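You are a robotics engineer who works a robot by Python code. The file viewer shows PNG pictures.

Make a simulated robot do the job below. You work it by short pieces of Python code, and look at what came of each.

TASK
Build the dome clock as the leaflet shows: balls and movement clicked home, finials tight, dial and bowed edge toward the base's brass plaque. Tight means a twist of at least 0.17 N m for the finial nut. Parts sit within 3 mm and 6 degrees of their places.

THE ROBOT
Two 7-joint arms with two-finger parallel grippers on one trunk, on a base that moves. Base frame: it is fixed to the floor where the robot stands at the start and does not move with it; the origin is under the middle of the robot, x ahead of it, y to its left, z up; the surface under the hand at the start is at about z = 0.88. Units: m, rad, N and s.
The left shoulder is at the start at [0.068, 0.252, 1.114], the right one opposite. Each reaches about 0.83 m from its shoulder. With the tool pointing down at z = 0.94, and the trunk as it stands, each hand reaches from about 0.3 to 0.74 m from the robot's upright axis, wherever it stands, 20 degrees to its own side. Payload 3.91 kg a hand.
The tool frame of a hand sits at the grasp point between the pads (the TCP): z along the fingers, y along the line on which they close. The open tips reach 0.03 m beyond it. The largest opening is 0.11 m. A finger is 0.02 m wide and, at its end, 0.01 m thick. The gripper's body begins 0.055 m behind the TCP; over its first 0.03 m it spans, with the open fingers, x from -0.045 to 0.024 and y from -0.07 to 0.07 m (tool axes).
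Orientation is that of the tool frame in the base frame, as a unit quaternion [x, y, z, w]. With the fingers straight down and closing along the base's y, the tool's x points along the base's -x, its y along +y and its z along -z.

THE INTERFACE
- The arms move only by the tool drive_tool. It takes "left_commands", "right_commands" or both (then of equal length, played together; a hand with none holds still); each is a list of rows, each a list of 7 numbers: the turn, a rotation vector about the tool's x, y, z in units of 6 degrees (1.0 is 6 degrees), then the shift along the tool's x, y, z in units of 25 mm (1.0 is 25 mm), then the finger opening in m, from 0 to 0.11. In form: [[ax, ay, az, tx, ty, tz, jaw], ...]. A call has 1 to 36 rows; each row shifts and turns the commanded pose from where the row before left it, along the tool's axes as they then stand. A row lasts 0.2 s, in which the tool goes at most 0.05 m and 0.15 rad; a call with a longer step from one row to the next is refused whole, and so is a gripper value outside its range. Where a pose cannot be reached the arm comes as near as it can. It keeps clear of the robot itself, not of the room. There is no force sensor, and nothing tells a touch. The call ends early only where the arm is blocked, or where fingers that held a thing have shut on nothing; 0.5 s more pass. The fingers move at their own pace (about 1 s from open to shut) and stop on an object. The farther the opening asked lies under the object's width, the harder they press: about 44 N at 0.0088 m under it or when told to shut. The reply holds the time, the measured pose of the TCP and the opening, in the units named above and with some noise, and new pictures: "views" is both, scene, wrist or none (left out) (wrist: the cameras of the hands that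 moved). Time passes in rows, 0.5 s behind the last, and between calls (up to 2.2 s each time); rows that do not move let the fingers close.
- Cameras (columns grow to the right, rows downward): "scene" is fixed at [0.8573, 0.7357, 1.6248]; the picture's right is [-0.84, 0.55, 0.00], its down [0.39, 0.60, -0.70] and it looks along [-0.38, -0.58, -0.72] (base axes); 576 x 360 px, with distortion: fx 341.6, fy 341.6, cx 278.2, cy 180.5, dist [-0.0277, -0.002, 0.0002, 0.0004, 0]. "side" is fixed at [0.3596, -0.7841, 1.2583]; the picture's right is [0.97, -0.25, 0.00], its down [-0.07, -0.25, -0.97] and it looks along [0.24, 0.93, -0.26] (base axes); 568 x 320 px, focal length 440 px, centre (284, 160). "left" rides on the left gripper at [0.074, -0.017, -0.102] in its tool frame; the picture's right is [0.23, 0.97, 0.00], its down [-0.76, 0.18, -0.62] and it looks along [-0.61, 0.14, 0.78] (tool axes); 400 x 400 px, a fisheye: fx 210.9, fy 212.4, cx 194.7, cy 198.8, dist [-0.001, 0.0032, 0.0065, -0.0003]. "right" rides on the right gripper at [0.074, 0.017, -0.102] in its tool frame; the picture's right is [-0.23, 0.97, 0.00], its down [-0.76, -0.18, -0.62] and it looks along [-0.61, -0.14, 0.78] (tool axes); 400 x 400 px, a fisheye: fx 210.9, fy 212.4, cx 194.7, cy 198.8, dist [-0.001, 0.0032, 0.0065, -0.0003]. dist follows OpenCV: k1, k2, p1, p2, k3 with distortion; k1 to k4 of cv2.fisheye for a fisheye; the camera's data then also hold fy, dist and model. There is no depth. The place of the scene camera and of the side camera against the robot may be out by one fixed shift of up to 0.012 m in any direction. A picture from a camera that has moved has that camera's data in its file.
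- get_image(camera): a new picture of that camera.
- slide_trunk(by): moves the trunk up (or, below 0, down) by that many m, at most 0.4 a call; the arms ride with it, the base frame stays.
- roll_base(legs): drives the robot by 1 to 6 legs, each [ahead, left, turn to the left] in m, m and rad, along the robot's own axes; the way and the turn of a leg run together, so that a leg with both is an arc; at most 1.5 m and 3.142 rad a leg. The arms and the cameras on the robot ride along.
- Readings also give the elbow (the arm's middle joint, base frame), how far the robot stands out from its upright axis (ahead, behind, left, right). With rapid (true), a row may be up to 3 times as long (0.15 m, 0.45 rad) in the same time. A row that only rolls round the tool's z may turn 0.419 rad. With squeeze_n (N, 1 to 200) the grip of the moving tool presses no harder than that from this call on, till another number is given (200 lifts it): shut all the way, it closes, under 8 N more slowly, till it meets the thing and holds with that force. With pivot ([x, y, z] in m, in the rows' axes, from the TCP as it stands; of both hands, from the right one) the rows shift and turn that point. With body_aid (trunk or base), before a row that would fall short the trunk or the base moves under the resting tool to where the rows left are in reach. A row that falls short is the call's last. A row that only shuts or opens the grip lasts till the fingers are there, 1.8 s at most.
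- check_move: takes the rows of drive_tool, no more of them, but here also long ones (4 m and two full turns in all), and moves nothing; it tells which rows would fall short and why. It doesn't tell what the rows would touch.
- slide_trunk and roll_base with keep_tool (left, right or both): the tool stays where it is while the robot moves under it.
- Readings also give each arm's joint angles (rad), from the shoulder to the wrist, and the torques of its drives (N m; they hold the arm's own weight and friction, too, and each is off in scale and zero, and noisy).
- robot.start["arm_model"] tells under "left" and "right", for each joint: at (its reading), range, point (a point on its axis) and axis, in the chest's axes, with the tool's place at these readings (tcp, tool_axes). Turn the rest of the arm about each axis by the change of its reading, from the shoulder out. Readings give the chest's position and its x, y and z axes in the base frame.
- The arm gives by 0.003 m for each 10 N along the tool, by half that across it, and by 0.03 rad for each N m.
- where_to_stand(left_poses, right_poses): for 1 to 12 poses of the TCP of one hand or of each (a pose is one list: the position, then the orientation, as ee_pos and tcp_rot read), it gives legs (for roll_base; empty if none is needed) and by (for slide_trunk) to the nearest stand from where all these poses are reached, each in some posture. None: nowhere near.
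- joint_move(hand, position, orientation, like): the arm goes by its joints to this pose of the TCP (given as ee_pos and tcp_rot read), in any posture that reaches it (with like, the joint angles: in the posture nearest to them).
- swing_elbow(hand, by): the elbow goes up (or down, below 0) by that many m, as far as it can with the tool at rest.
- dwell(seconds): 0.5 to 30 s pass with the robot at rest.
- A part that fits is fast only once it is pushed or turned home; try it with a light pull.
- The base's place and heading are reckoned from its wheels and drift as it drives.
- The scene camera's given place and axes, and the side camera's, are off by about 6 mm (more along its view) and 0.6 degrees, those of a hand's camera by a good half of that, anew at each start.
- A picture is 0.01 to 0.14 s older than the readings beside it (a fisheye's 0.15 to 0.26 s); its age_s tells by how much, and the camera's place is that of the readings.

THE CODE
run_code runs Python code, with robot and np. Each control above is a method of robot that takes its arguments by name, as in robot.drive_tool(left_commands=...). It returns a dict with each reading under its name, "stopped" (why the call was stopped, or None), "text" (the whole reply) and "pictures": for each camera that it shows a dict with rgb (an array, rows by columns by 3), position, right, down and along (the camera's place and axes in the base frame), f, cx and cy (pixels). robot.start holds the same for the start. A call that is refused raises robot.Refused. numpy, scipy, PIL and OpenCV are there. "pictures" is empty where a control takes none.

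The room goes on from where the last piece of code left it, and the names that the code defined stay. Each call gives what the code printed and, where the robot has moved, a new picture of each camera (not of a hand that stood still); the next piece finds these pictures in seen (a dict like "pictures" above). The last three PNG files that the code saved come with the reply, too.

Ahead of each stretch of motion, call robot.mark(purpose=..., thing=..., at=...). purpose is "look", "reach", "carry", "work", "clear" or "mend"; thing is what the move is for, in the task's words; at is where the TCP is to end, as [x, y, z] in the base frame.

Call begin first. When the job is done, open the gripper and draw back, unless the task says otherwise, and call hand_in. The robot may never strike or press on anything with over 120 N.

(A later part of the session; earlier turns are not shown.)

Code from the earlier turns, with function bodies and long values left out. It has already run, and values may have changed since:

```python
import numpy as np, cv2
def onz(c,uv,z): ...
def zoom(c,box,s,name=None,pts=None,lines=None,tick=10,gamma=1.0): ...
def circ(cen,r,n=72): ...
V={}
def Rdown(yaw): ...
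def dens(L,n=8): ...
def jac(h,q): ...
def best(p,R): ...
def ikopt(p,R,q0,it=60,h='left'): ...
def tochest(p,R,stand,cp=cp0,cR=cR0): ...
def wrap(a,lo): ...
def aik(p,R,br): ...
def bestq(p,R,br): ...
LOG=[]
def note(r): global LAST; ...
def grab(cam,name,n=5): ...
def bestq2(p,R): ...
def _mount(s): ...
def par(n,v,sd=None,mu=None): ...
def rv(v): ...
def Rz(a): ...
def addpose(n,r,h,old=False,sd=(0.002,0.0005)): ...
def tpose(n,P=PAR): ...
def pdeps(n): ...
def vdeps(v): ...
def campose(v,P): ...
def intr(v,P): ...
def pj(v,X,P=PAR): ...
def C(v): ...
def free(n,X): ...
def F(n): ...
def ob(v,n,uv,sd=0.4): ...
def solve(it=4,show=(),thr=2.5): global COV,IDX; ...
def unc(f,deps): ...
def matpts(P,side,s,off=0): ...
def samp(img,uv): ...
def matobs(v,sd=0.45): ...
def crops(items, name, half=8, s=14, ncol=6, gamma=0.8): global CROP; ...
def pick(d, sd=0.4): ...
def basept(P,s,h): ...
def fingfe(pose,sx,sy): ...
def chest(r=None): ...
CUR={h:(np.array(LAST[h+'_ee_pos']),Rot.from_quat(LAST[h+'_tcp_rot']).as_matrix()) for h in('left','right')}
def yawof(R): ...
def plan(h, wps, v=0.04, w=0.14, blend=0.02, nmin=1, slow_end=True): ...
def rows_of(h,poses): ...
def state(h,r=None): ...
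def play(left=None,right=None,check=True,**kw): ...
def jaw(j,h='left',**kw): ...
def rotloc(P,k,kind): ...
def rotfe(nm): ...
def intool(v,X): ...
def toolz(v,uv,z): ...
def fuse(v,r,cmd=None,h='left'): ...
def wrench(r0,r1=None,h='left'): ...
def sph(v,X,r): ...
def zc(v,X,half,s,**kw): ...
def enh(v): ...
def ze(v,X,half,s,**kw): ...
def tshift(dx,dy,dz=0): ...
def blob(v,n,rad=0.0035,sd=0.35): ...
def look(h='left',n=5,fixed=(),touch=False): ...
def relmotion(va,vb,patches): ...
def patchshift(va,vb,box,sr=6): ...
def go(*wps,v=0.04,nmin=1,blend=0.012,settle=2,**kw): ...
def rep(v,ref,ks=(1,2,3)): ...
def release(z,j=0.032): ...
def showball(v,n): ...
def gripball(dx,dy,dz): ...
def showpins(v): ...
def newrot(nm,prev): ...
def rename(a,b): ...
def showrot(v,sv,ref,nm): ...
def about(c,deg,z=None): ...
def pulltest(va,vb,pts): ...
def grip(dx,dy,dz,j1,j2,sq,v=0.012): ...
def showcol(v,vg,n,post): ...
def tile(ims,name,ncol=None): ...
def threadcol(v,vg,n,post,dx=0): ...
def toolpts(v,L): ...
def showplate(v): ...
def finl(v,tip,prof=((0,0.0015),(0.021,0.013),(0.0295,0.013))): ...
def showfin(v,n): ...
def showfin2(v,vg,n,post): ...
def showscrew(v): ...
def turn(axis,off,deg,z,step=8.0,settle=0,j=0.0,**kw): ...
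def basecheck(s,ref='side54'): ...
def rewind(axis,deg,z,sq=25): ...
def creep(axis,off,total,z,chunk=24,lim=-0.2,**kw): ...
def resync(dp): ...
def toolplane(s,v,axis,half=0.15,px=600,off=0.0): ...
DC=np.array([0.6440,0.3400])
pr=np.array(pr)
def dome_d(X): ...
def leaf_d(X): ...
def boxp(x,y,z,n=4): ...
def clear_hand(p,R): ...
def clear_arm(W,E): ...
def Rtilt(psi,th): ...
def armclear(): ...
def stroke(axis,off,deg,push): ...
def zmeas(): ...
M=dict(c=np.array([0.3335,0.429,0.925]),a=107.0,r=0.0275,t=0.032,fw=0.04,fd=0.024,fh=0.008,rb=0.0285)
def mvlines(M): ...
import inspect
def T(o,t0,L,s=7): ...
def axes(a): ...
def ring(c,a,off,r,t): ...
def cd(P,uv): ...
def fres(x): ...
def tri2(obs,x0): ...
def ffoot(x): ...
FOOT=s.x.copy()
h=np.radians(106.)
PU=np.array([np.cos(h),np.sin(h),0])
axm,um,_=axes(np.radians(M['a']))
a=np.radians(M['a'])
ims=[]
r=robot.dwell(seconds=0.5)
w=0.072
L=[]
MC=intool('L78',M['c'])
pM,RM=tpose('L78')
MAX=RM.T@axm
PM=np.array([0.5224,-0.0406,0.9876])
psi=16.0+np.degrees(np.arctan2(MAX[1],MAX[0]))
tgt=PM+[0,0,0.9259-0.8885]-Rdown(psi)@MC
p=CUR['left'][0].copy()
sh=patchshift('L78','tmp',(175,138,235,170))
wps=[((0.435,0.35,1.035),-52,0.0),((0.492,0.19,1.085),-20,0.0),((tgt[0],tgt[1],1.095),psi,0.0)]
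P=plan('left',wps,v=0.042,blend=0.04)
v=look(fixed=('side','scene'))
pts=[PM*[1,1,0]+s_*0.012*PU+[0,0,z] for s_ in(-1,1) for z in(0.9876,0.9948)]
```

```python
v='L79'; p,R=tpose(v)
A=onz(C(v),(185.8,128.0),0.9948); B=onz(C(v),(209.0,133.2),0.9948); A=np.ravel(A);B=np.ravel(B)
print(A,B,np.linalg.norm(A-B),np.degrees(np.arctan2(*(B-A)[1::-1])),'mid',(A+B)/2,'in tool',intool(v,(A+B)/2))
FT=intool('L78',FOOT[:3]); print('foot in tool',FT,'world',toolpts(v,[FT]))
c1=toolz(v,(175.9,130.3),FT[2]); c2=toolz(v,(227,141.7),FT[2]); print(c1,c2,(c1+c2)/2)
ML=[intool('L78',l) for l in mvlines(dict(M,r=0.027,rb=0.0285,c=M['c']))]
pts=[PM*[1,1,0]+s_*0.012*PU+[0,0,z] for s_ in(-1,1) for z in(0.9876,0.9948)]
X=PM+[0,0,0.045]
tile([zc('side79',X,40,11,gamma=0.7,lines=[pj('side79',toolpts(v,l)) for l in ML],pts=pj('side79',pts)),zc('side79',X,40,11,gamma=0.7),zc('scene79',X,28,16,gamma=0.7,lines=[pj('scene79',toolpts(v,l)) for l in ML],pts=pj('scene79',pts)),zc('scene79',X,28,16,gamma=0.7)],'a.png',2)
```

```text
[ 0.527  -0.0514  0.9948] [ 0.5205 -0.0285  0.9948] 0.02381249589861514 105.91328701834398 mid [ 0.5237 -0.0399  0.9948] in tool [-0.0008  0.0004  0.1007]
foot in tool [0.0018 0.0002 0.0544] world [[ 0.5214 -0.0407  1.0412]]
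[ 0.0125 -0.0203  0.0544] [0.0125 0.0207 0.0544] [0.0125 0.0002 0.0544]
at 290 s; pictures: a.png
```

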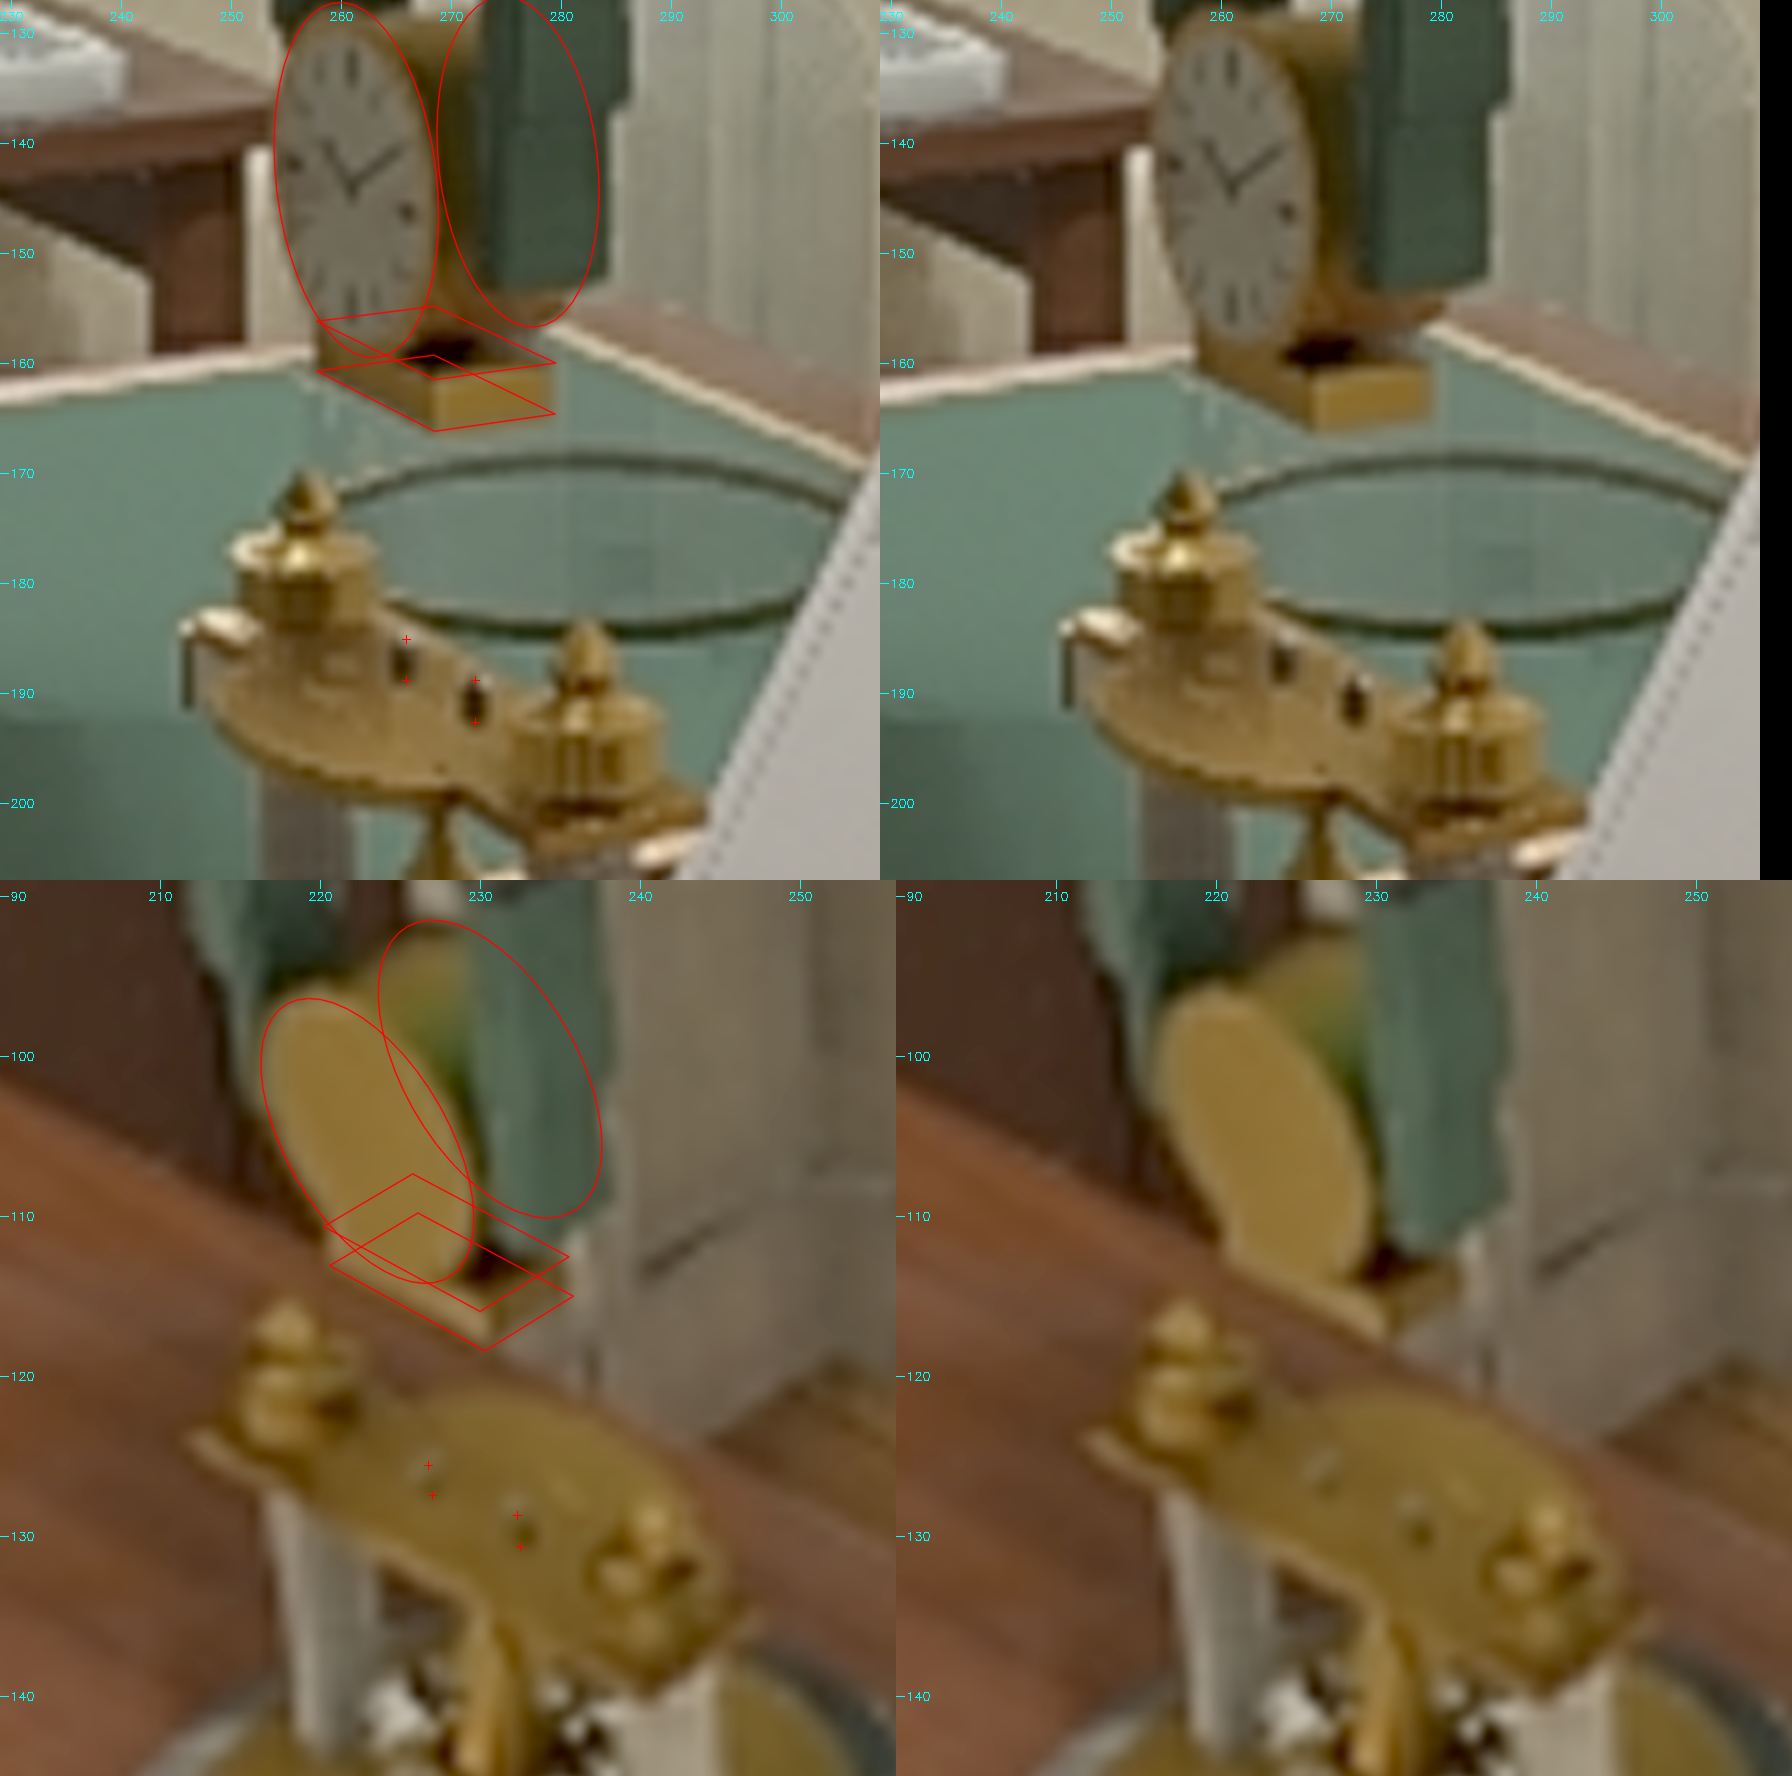

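```python
q=tshift(-0.0013,0.0003); q[2]=1.0525
go((q,None,0.0),v=0.018,settle=1)
v=look(fixed=('side','scene')); k=v[1:]; grab('side','side'+k,8)
print(toolpts(v,[FT]))
X=PM+[0,0,0.012]
tile([zc('side'+k,X,24,18,gamma=0.7,lines=[pj('side'+k,toolpts(v,l)) for l in ML[2:]],pts=pj('side'+k,pts)),zc('side'+k,X,24,18,gamma=0.7)],'a.png',2)
fin=[circ(np.array([*F(n)[:2],0.9996]),0.0125) for n in('pLt','pRt')]
PF=np.array([-np.sin(h),np.cos(h),0])
rect=dens([PM+i*0.058*PU+j*0.016*PF for i,j in((1,1),(1,-1),(-1,-1),(-1,1),(1,1))])
tile([zoom(V[vv],(110,85,290,190),10,lines=[pj(vv,l) for l in fin+[rect]],gamma=0.7) for vv in('L79',v)],'b.png',1)
```

```text
t 291.0 5 rows left p [ 524.4  -39.4 1051.5] err [-1.1  0.1 -1. ] rot err(mrad) [-1.  4. -1.] yaw 16.1 w 55.0 q [ 1.96  0.62 -1.75  1.85  1.67 -1.45  1.85] tau [16.65 -0.05 11.12 -1.8   0.21  0.05 -0.08]
L80 mat pts 18 [] fit-cmd mm [-1.4 -0.1 -0.6] mrad [-0.5  3.3  0.8]
[[ 0.5221 -0.0399  0.9975]]
at 291 s; pictures: scene, left, side, a.png
```

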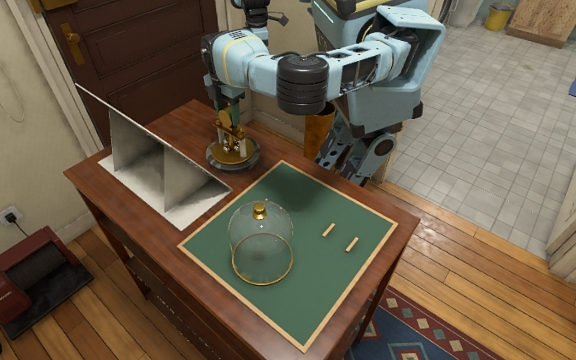

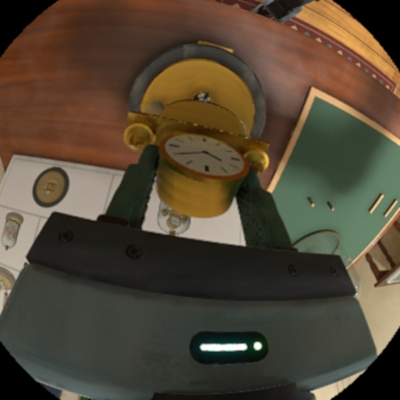

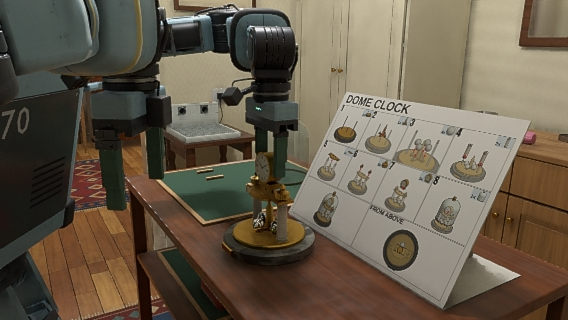

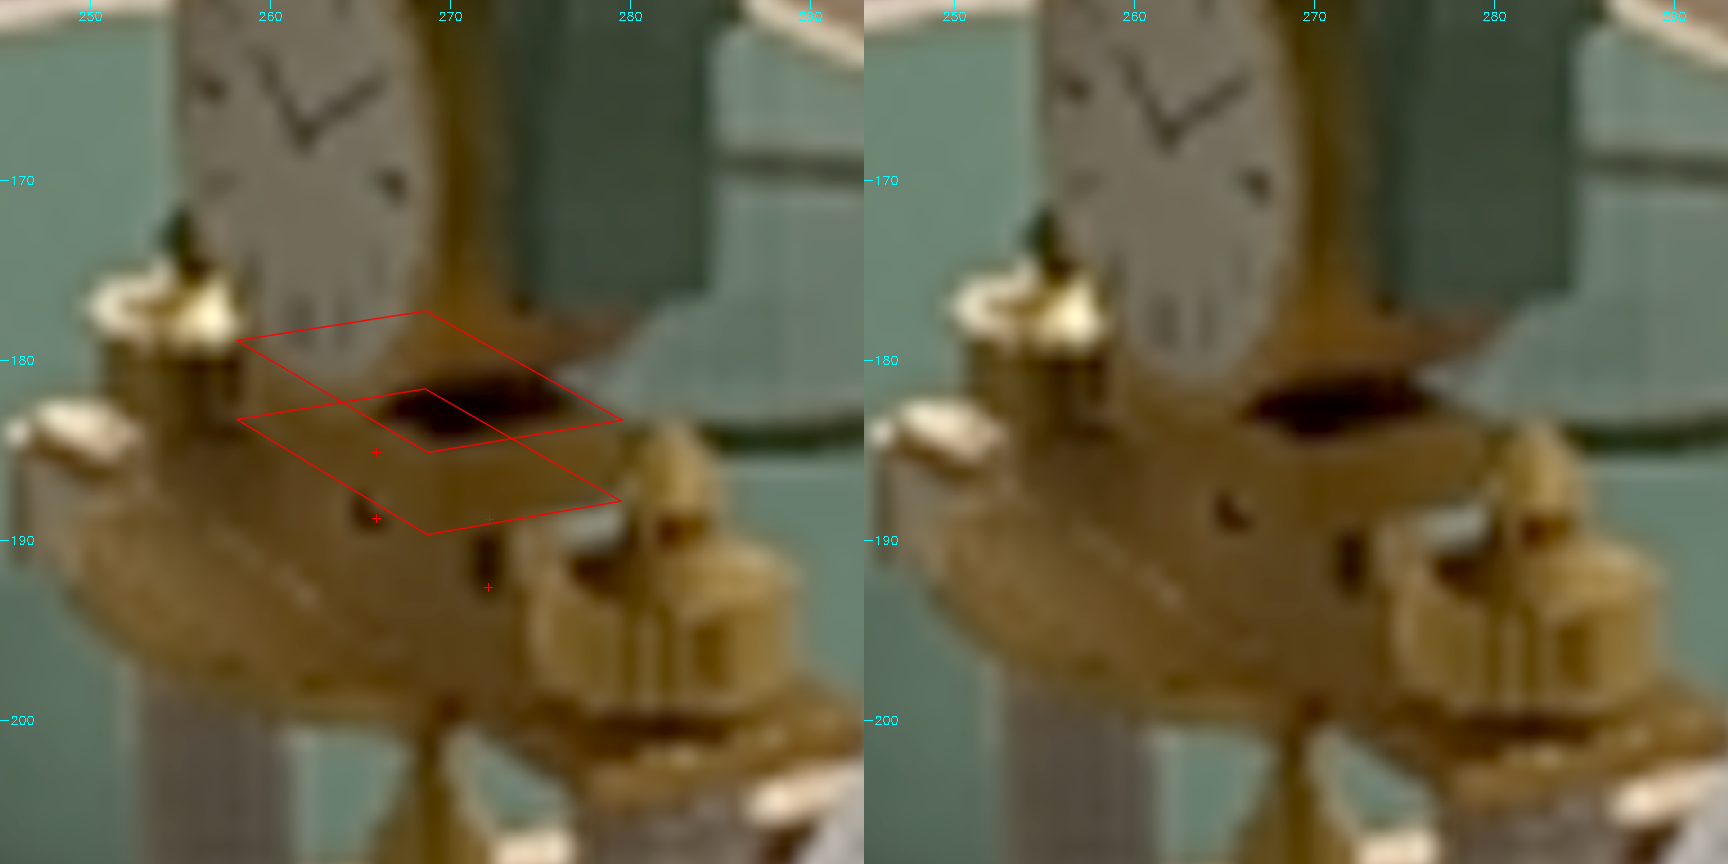

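```python
tile([zoom(V[vv],(110,85,290,180),8,lines=[pj(vv,l) for l in fin+[rect]],gamma=0.7) for vv in('L79','L80')],'b.png',1)
ims=[]
for kk in('79','80'):
    Xd=toolpts('L'+kk,intool('L78',np.vstack([ring(M['c'],a,M['t']/2,0.0195,np.arange(4)*np.pi/2),M['c']+axm*M['t']/2])))
    ims.append(zc('side'+kk,Xd[-1],18,16,pts=pj('side'+kk,Xd),gamma=0.8))
ims.append(zc('side54',PM,18,16,pts=pj('side54',pts),gamma=0.8))
tile(ims,'a.png')
```

```text
at 291 s; pictures: b.png, a.png
```

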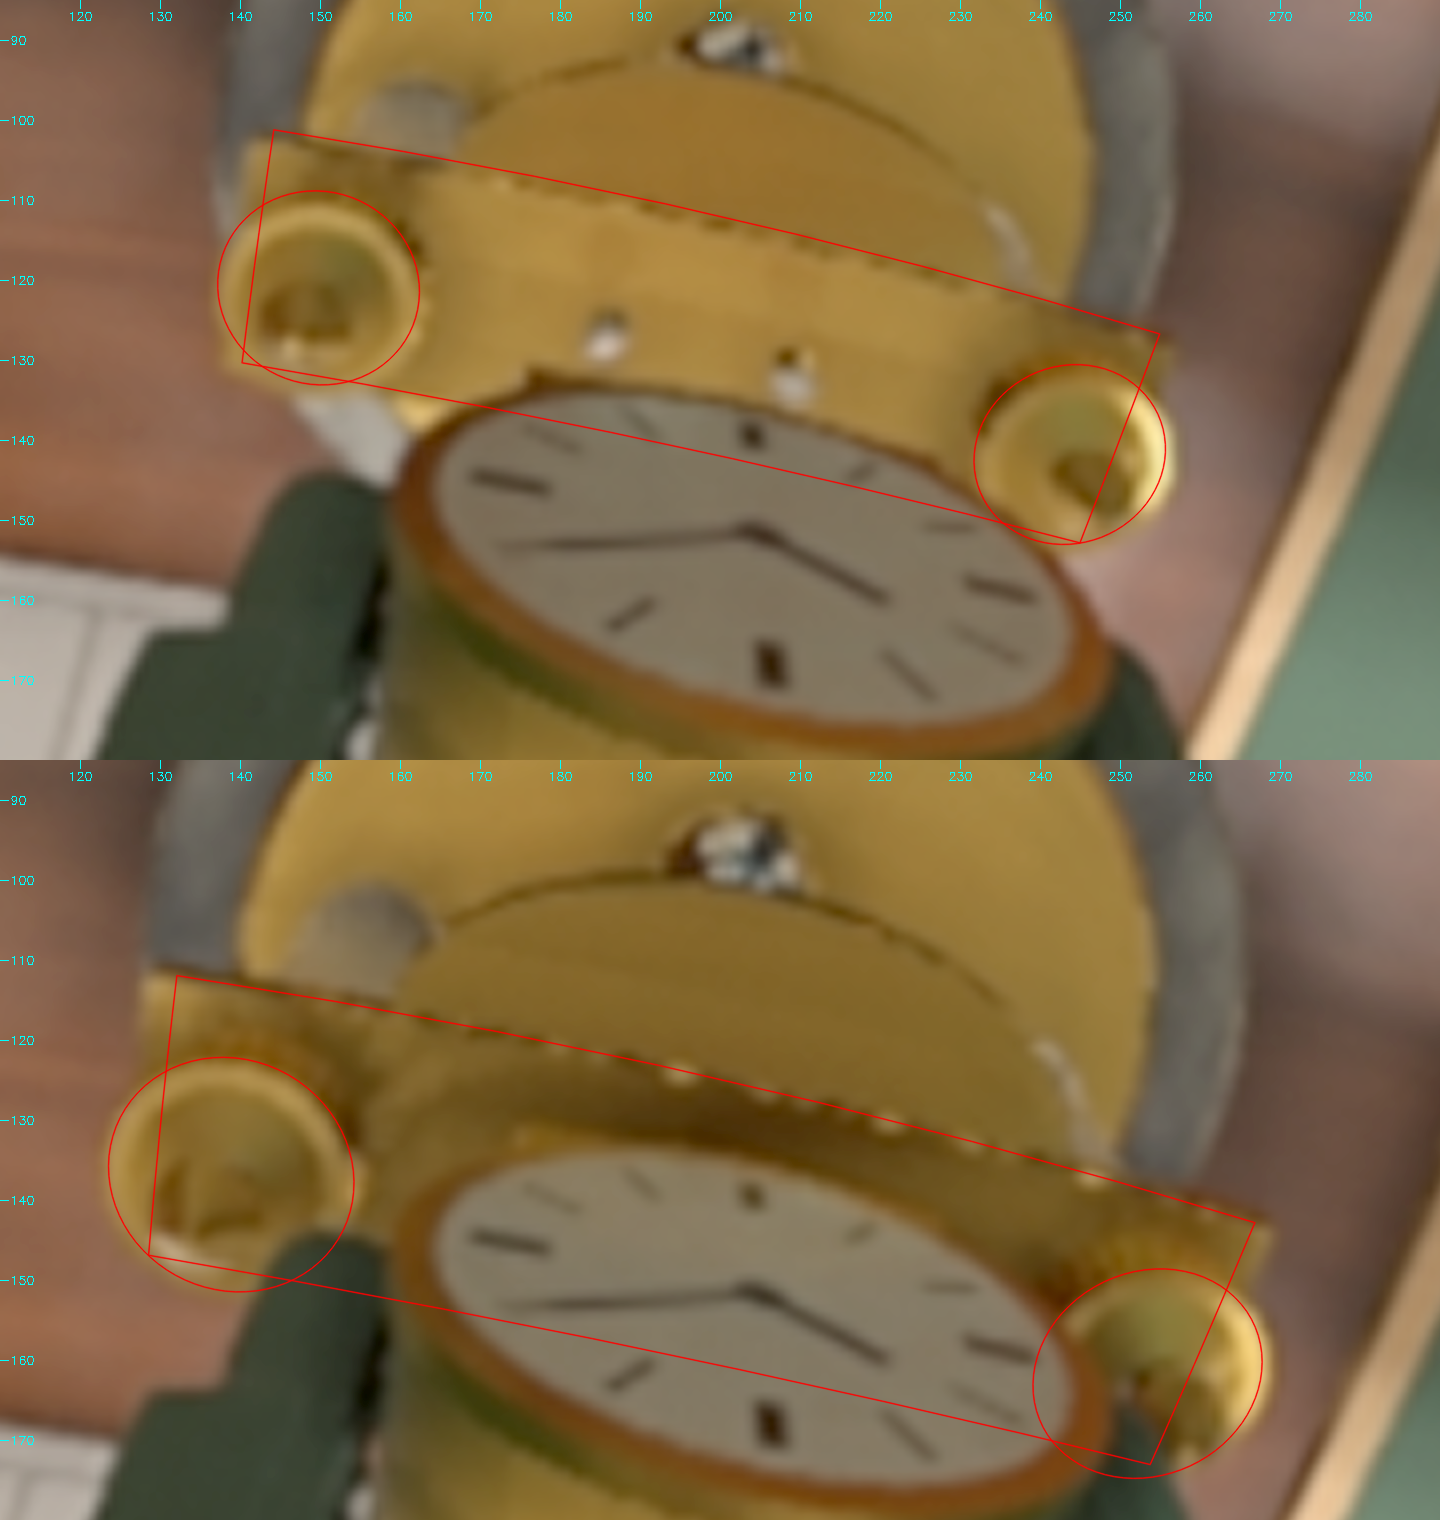

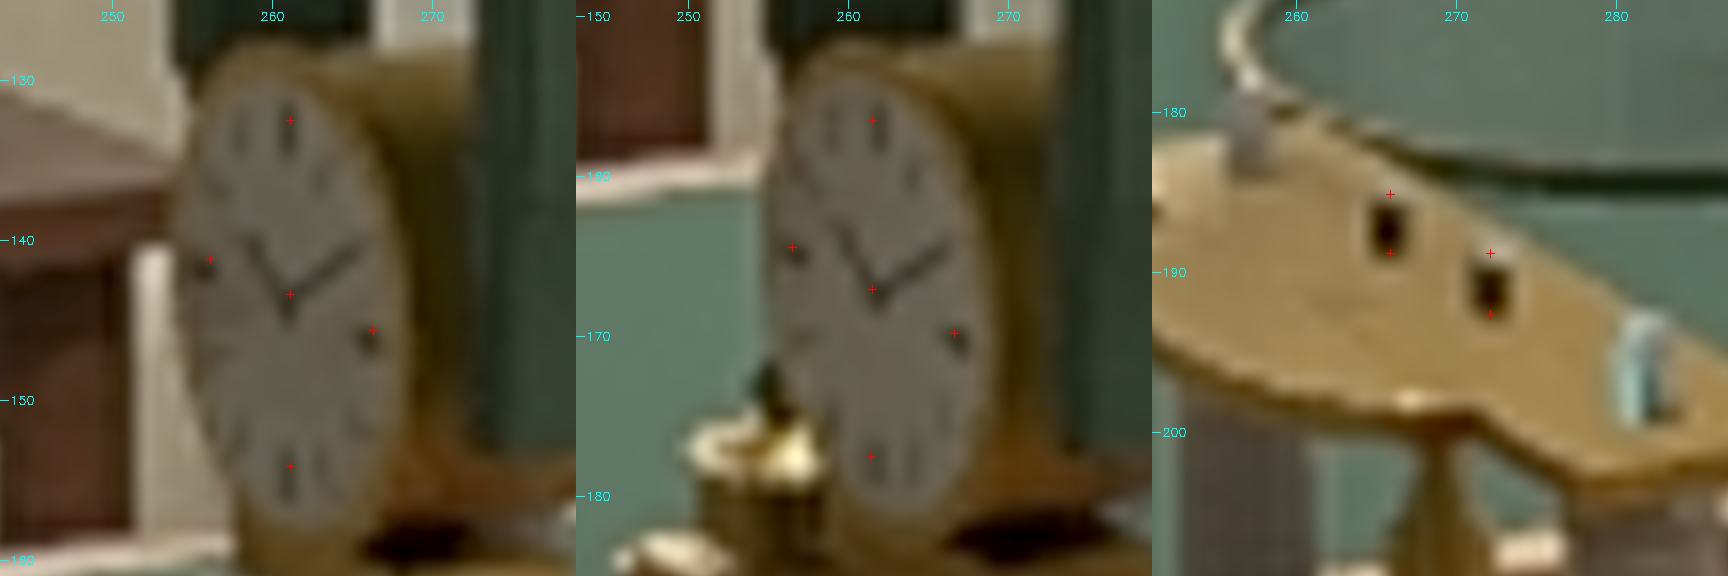

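```python
r0=dict(LAST)
q=tshift(0.0,-0.0005); q[2]=1.0405
robot.mark(purpose='work',thing='movement',at=[float(q[0]),float(q[1]),1.042])
go((q,None,0.0),v=0.004,settle=1)
print('F',wrench(r0))
v=look(fixed=('side',),touch=True); k=v[1:]; grab('side','side'+k,8)
print(toolpts(v,[FT]),patchshift('L80',v,(175,138,235,170)))
def showmv(ks):
    ims=[]
    for kk in ks:
        Xd=np.vstack([ring(PM+[0,0,0.0372],np.radians(196),M['t']/2,0.0195,np.arange(4)*np.pi/2)])
        ims.append(zc('side'+kk,PM+[0,0,0.028],28,11,pts=pj('side'+kk,Xd),gamma=0.6))
    tile(ims,'a.png')
showmv(['80',k])
```

```text
t 292.2 6 rows left p [ 524.4  -40.9 1041.7] err [-1.2 -0.9  1.2] rot err(mrad) [-3.  4. -1.] yaw 16.1 w 55.0 q [ 1.94  0.62 -1.75  1.85  1.66 -1.44  1.85] tau [13.3  -0.38  7.96 -1.7   0.08  0.11 -0.02]
F [ 0.7 -0.3 -9.4]
L81 mat pts 17 [] fit-cmd mm [-1.5 -0.4  2.1] mrad [-3.2  3.9  0. ]
[[ 0.5221 -0.0408  0.9882]] (array([0.1, 0. ]), 0.966)
at 292 s; pictures: scene, left, side, a.png
```

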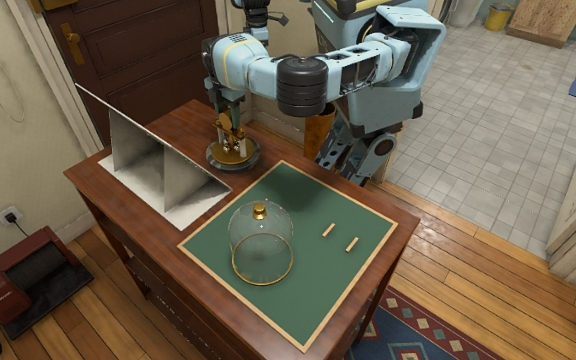

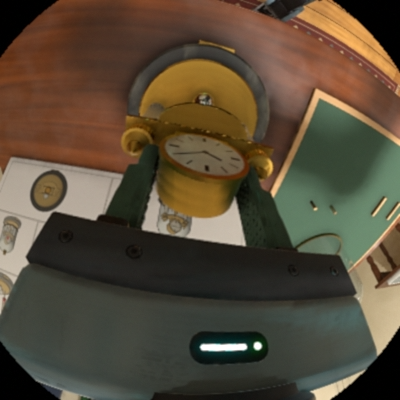

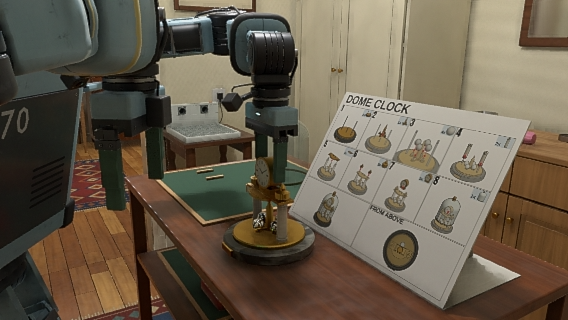

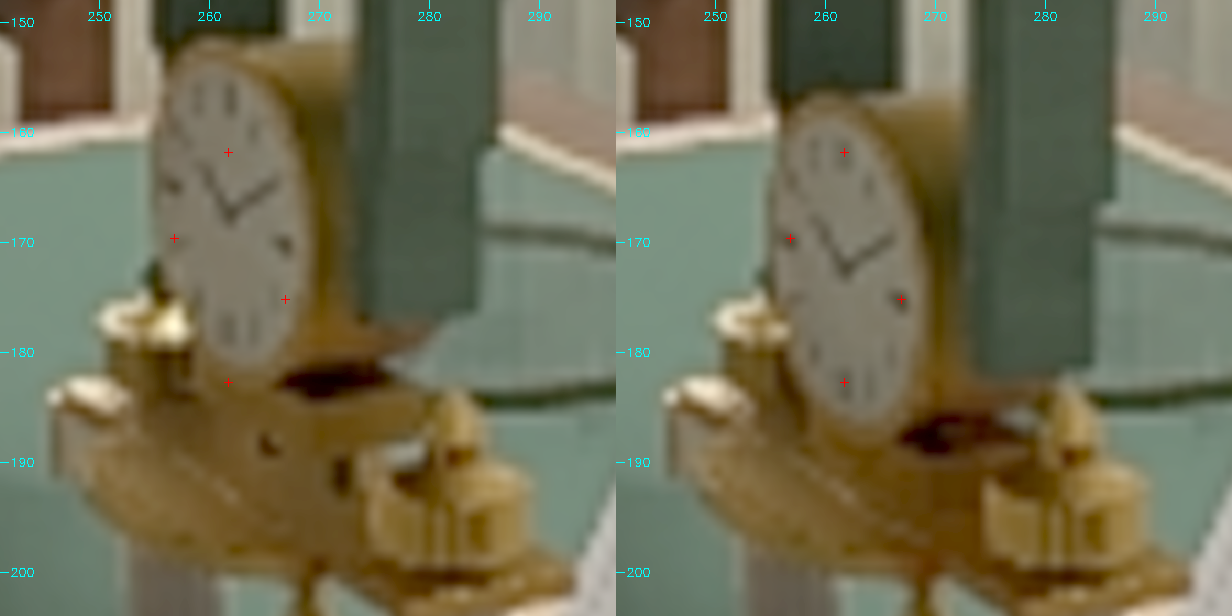

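```python
q=CUR['left'][0].copy(); q[2]=1.0352
go((q,None,0.0),v=0.003,settle=1)
print('F',wrench(r0))
v=look(fixed=('side',),touch=True); k=v[1:]; grab('side','side'+k,8)
print(toolpts(v,[FT]),patchshift('L81',v,(175,138,235,170)),'dial in side',patchshift('side81','side'+k,(255,158,270,186)),'plate',patchshift('side81','side'+k,(274,188,292,205)))
showmv(['81',k])
```

```text
t 293.1 4 rows left p [ 524.4  -40.9 1041.6] err [-1.2 -0.9  6.4] rot err(mrad) [-7.  5. -1.] yaw 16.1 w 55.0 q [ 1.94  0.62 -1.75  1.85  1.66 -1.44  1.85] tau [ 8.65 -0.42  3.38 -1.62 -0.1   0.31 -0.07]
F [  1.7  -1.2 -23.1]
L82 mat pts 17 [] fit-cmd mm [-1.5 -0.5  7.6] mrad [-5.   4.9 -0.4]
[[ 0.5221 -0.041   0.9885]] (array([0.05, 0.  ]), 0.991) dial in side (array([0., 0.]), 0.992) plate (array([0.  , 0.05]), 0.999)
at 293 s; pictures: scene, side, a.png
```

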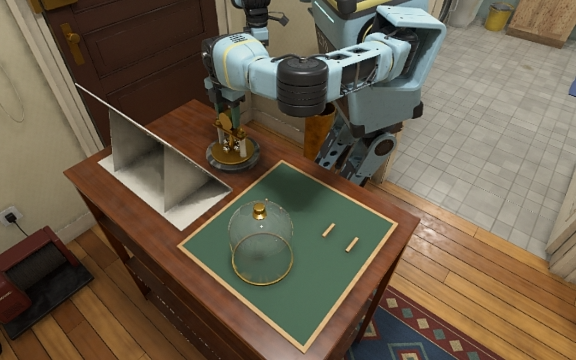

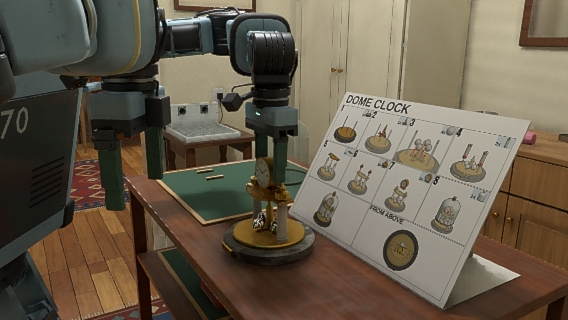

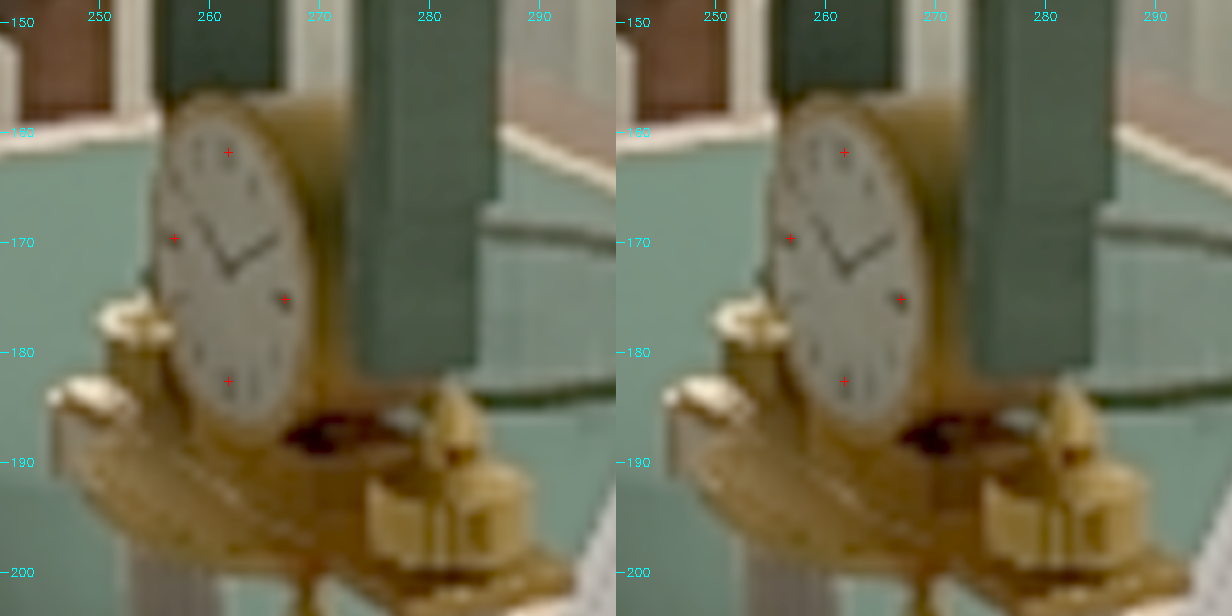

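```python
q=CUR['left'][0].copy(); q[2]=1.0447
go((q,None,0.0),v=0.004,settle=1)
print('F',wrench(r0))
v=look(fixed=('side',),touch=True); k=v[1:]; grab('side','side'+k,8)
print(toolpts(v,[FT]),patchshift('L81',v,(175,138,235,170)),'plate in hand cam',patchshift('L81',v,(125,110,160,150)),'dial in side',patchshift('side81','side'+k,(255,158,270,186)),'plate',patchshift('side81','side'+k,(274,188,292,205)))
showmv(['81',k])
```

```text
t 294.2 5 rows left p [ 524.5  -40.9 1041.7] err [-1.1 -0.9 -3. ] rot err(mrad) [-5.  5.  3.] yaw 16.3 w 55.0 q [ 1.94  0.62 -1.75  1.86  1.66 -1.44  1.85] tau [16.69  0.43 10.66 -2.18 -0.19 -0.74 -0.08]
F [1.8 3.9 0.7]
L83 mat pts 17 [] fit-cmd mm [-1.5 -0.5 -2.1] mrad [-4.1  5.5  0.8]
[[ 0.5221 -0.041   0.9882]] (array([0.05, 0.  ]), 0.993) plate in hand cam (array([0.05, 0.25]), 0.984) dial in side (array([0., 0.]), 0.992) plate (array([0., 0.]), 0.989)
at 294 s; pictures: scene, side, a.png
```

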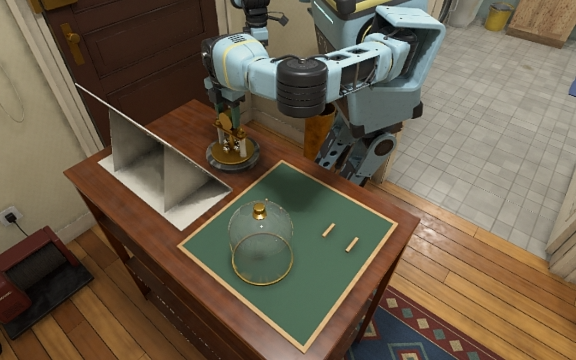

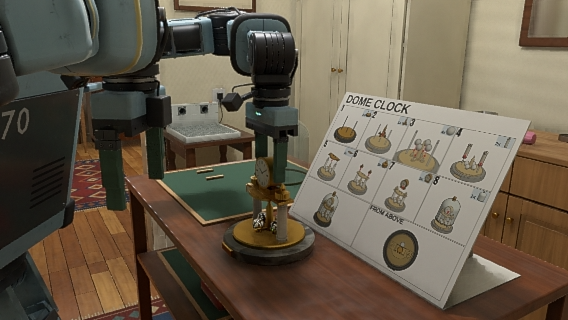

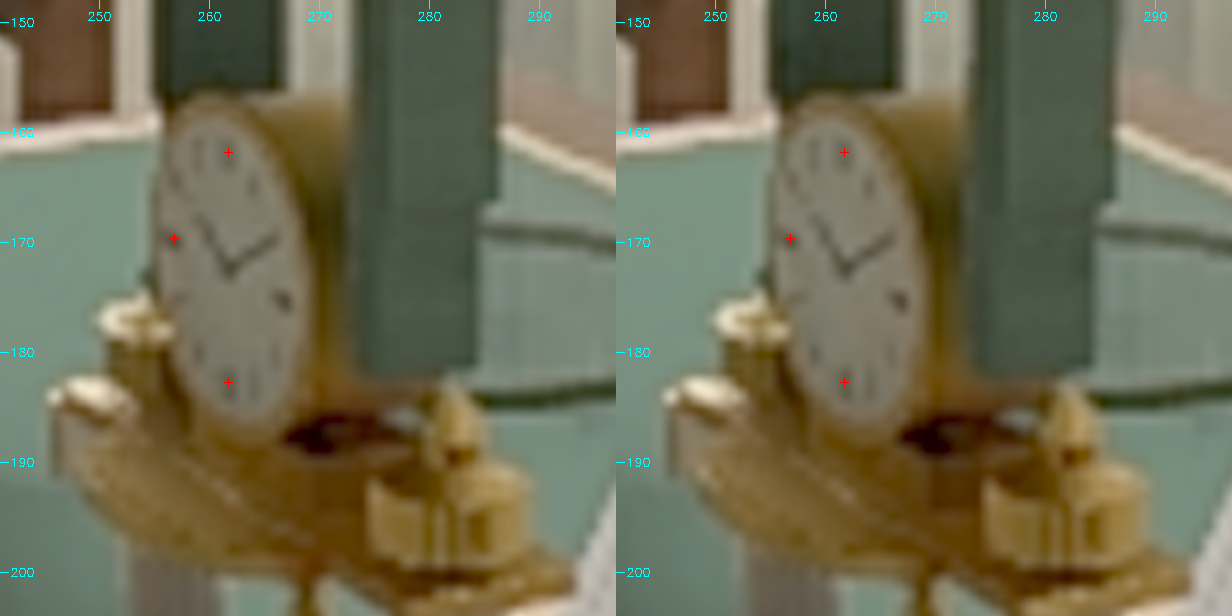

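```python
q=CUR['left'][0].copy(); q[2]=1.0463
go((q,None,0.0),v=0.004,settle=0)
print('F',wrench(r0))
v=look(fixed=('side',),touch=True); k=v[1:]; grab('side','side'+k,8)
print(toolpts(v,[FT]),patchshift('L81',v,(175,138,235,170)),'plate in hand cam',patchshift('L81',v,(125,110,160,150)),'dial in side',patchshift('side81','side'+k,(255,158,270,186)),'plate',patchshift('side81','side'+k,(274,188,292,205)))
showmv(['81',k])
```

```text
t 294.6 1 rows left p [ 524.5  -40.9 1041.7] err [-1.1 -0.9 -4.6] rot err(mrad) [-3.  8.  3.] yaw 16.3 w 55.0 q [ 1.94  0.62 -1.75  1.86  1.66 -1.44  1.85] tau [19.08  1.41 12.72 -2.04  0.   -1.09  0.  ]
F [0.8 5.8 8. ]
L84 mat pts 17 [] fit-cmd mm [-1.3 -0.6 -4. ] mrad [-3.   6.2  0.9]
[[ 0.5222 -0.041   0.988 ]] (array([0., 0.]), 0.993) plate in hand cam (array([0.05, 0.2 ]), 0.99) dial in side (array([0., 0.]), 0.992) plate (array([0., 0.]), 0.99)
at 295 s; pictures: scene, side, a.png
```

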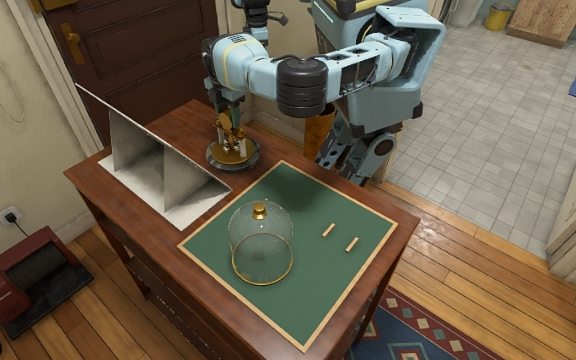

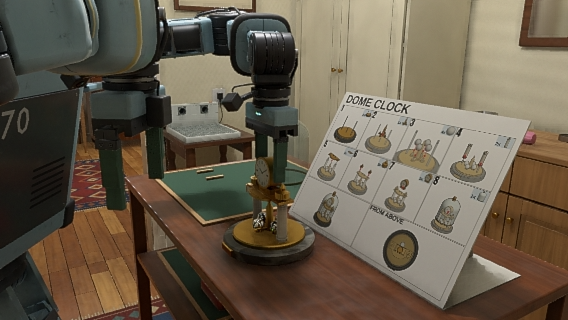

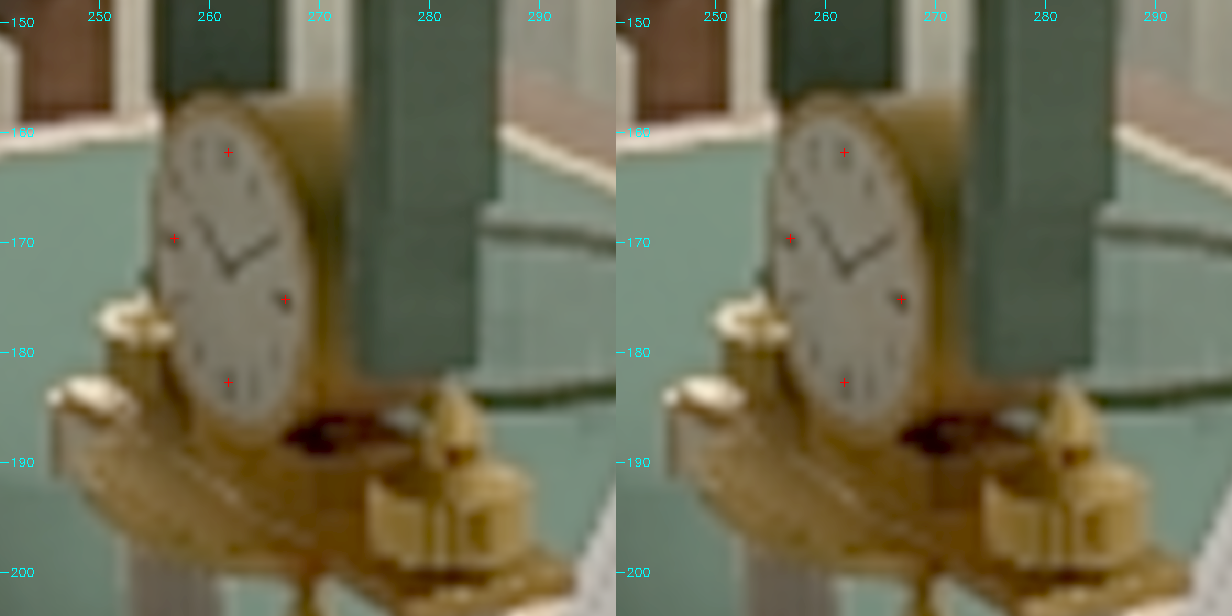

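```python
print(F('knob'),DC,pr if len(str(pr))<600 else '')
KN=np.array([0.644,0.3395,1.072])
def visible(X,m=15):
    out=[]
    for vv in V:
        try:
            c=C(vv); u=pj(vv,X)[0]; d=X-c['position']
            if vv[0] in 'LlRr' and d@c['along']>0.02 and m<u[0]<400-m and m<u[1]<215+ (u[0]-50)*0.14+ (150 if u[0]>360 else 0): out.append((vv,u.round(0).tolist(),round(float(np.linalg.norm(d)),3)))
        except Exception: pass
    return out
print(visible(KN)); print(visible(np.array([0.644,0.3395,0.89])))
ims=[zc(vv,KN,22,13,gamma=0.7,pts=pj(vv,[KN])) for vv in['side0','scene79','L3','L4','L77','left2']]
tile(ims,'a.png',3)
```

```text
[0.6439 0.3391 1.0824] [0.644 0.34 ] 
[('right1', [368.0, 193.0], 0.509), ('left2', [298.0, 194.0], 0.45), ('L16', [361.0, 364.0], 0.444), ('L17', [363.0, 369.0], 0.444), ('L18', [363.0, 369.0], 0.445), ('L19', [362.0, 367.0], 0.444), ('L45', [362.0, 347.0], 0.495), ('L77', [375.0, 334.0], 0.374), ('L78', [384.0, 367.0], 0.374)]
[('left0', [182.0, 227.0], 0.562), ('right0', [351.0, 174.0], 0.551), ('left1', [184.0, 200.0], 0.644), ('right1', [330.0, 152.0], 0.627), ('left2', [273.0, 153.0], 0.592), ('L3', [233.0, 225.0], 0.395), ('L42', [246.0, 232.0], 0.321), ('L44', [317.0, 234.0], 0.59), ('L46', [214.0, 228.0], 0.306), ('L48', [289.0, 230.0], 0.53), ('L58', [357.0, 243.0], 0.539), ('L68', [190.0, 158.0], 0.315), ('L69', [185.0, 213.0], 0.254), ('L71', [161.0, 226.0], 0.523), ('L77', [335.0, 242.0], 0.426), ('L79', [306.0, 237.0], 0.549), ('L80', [312.0, 251.0], 0.525)]
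at 295 s; pictures: a.png
```

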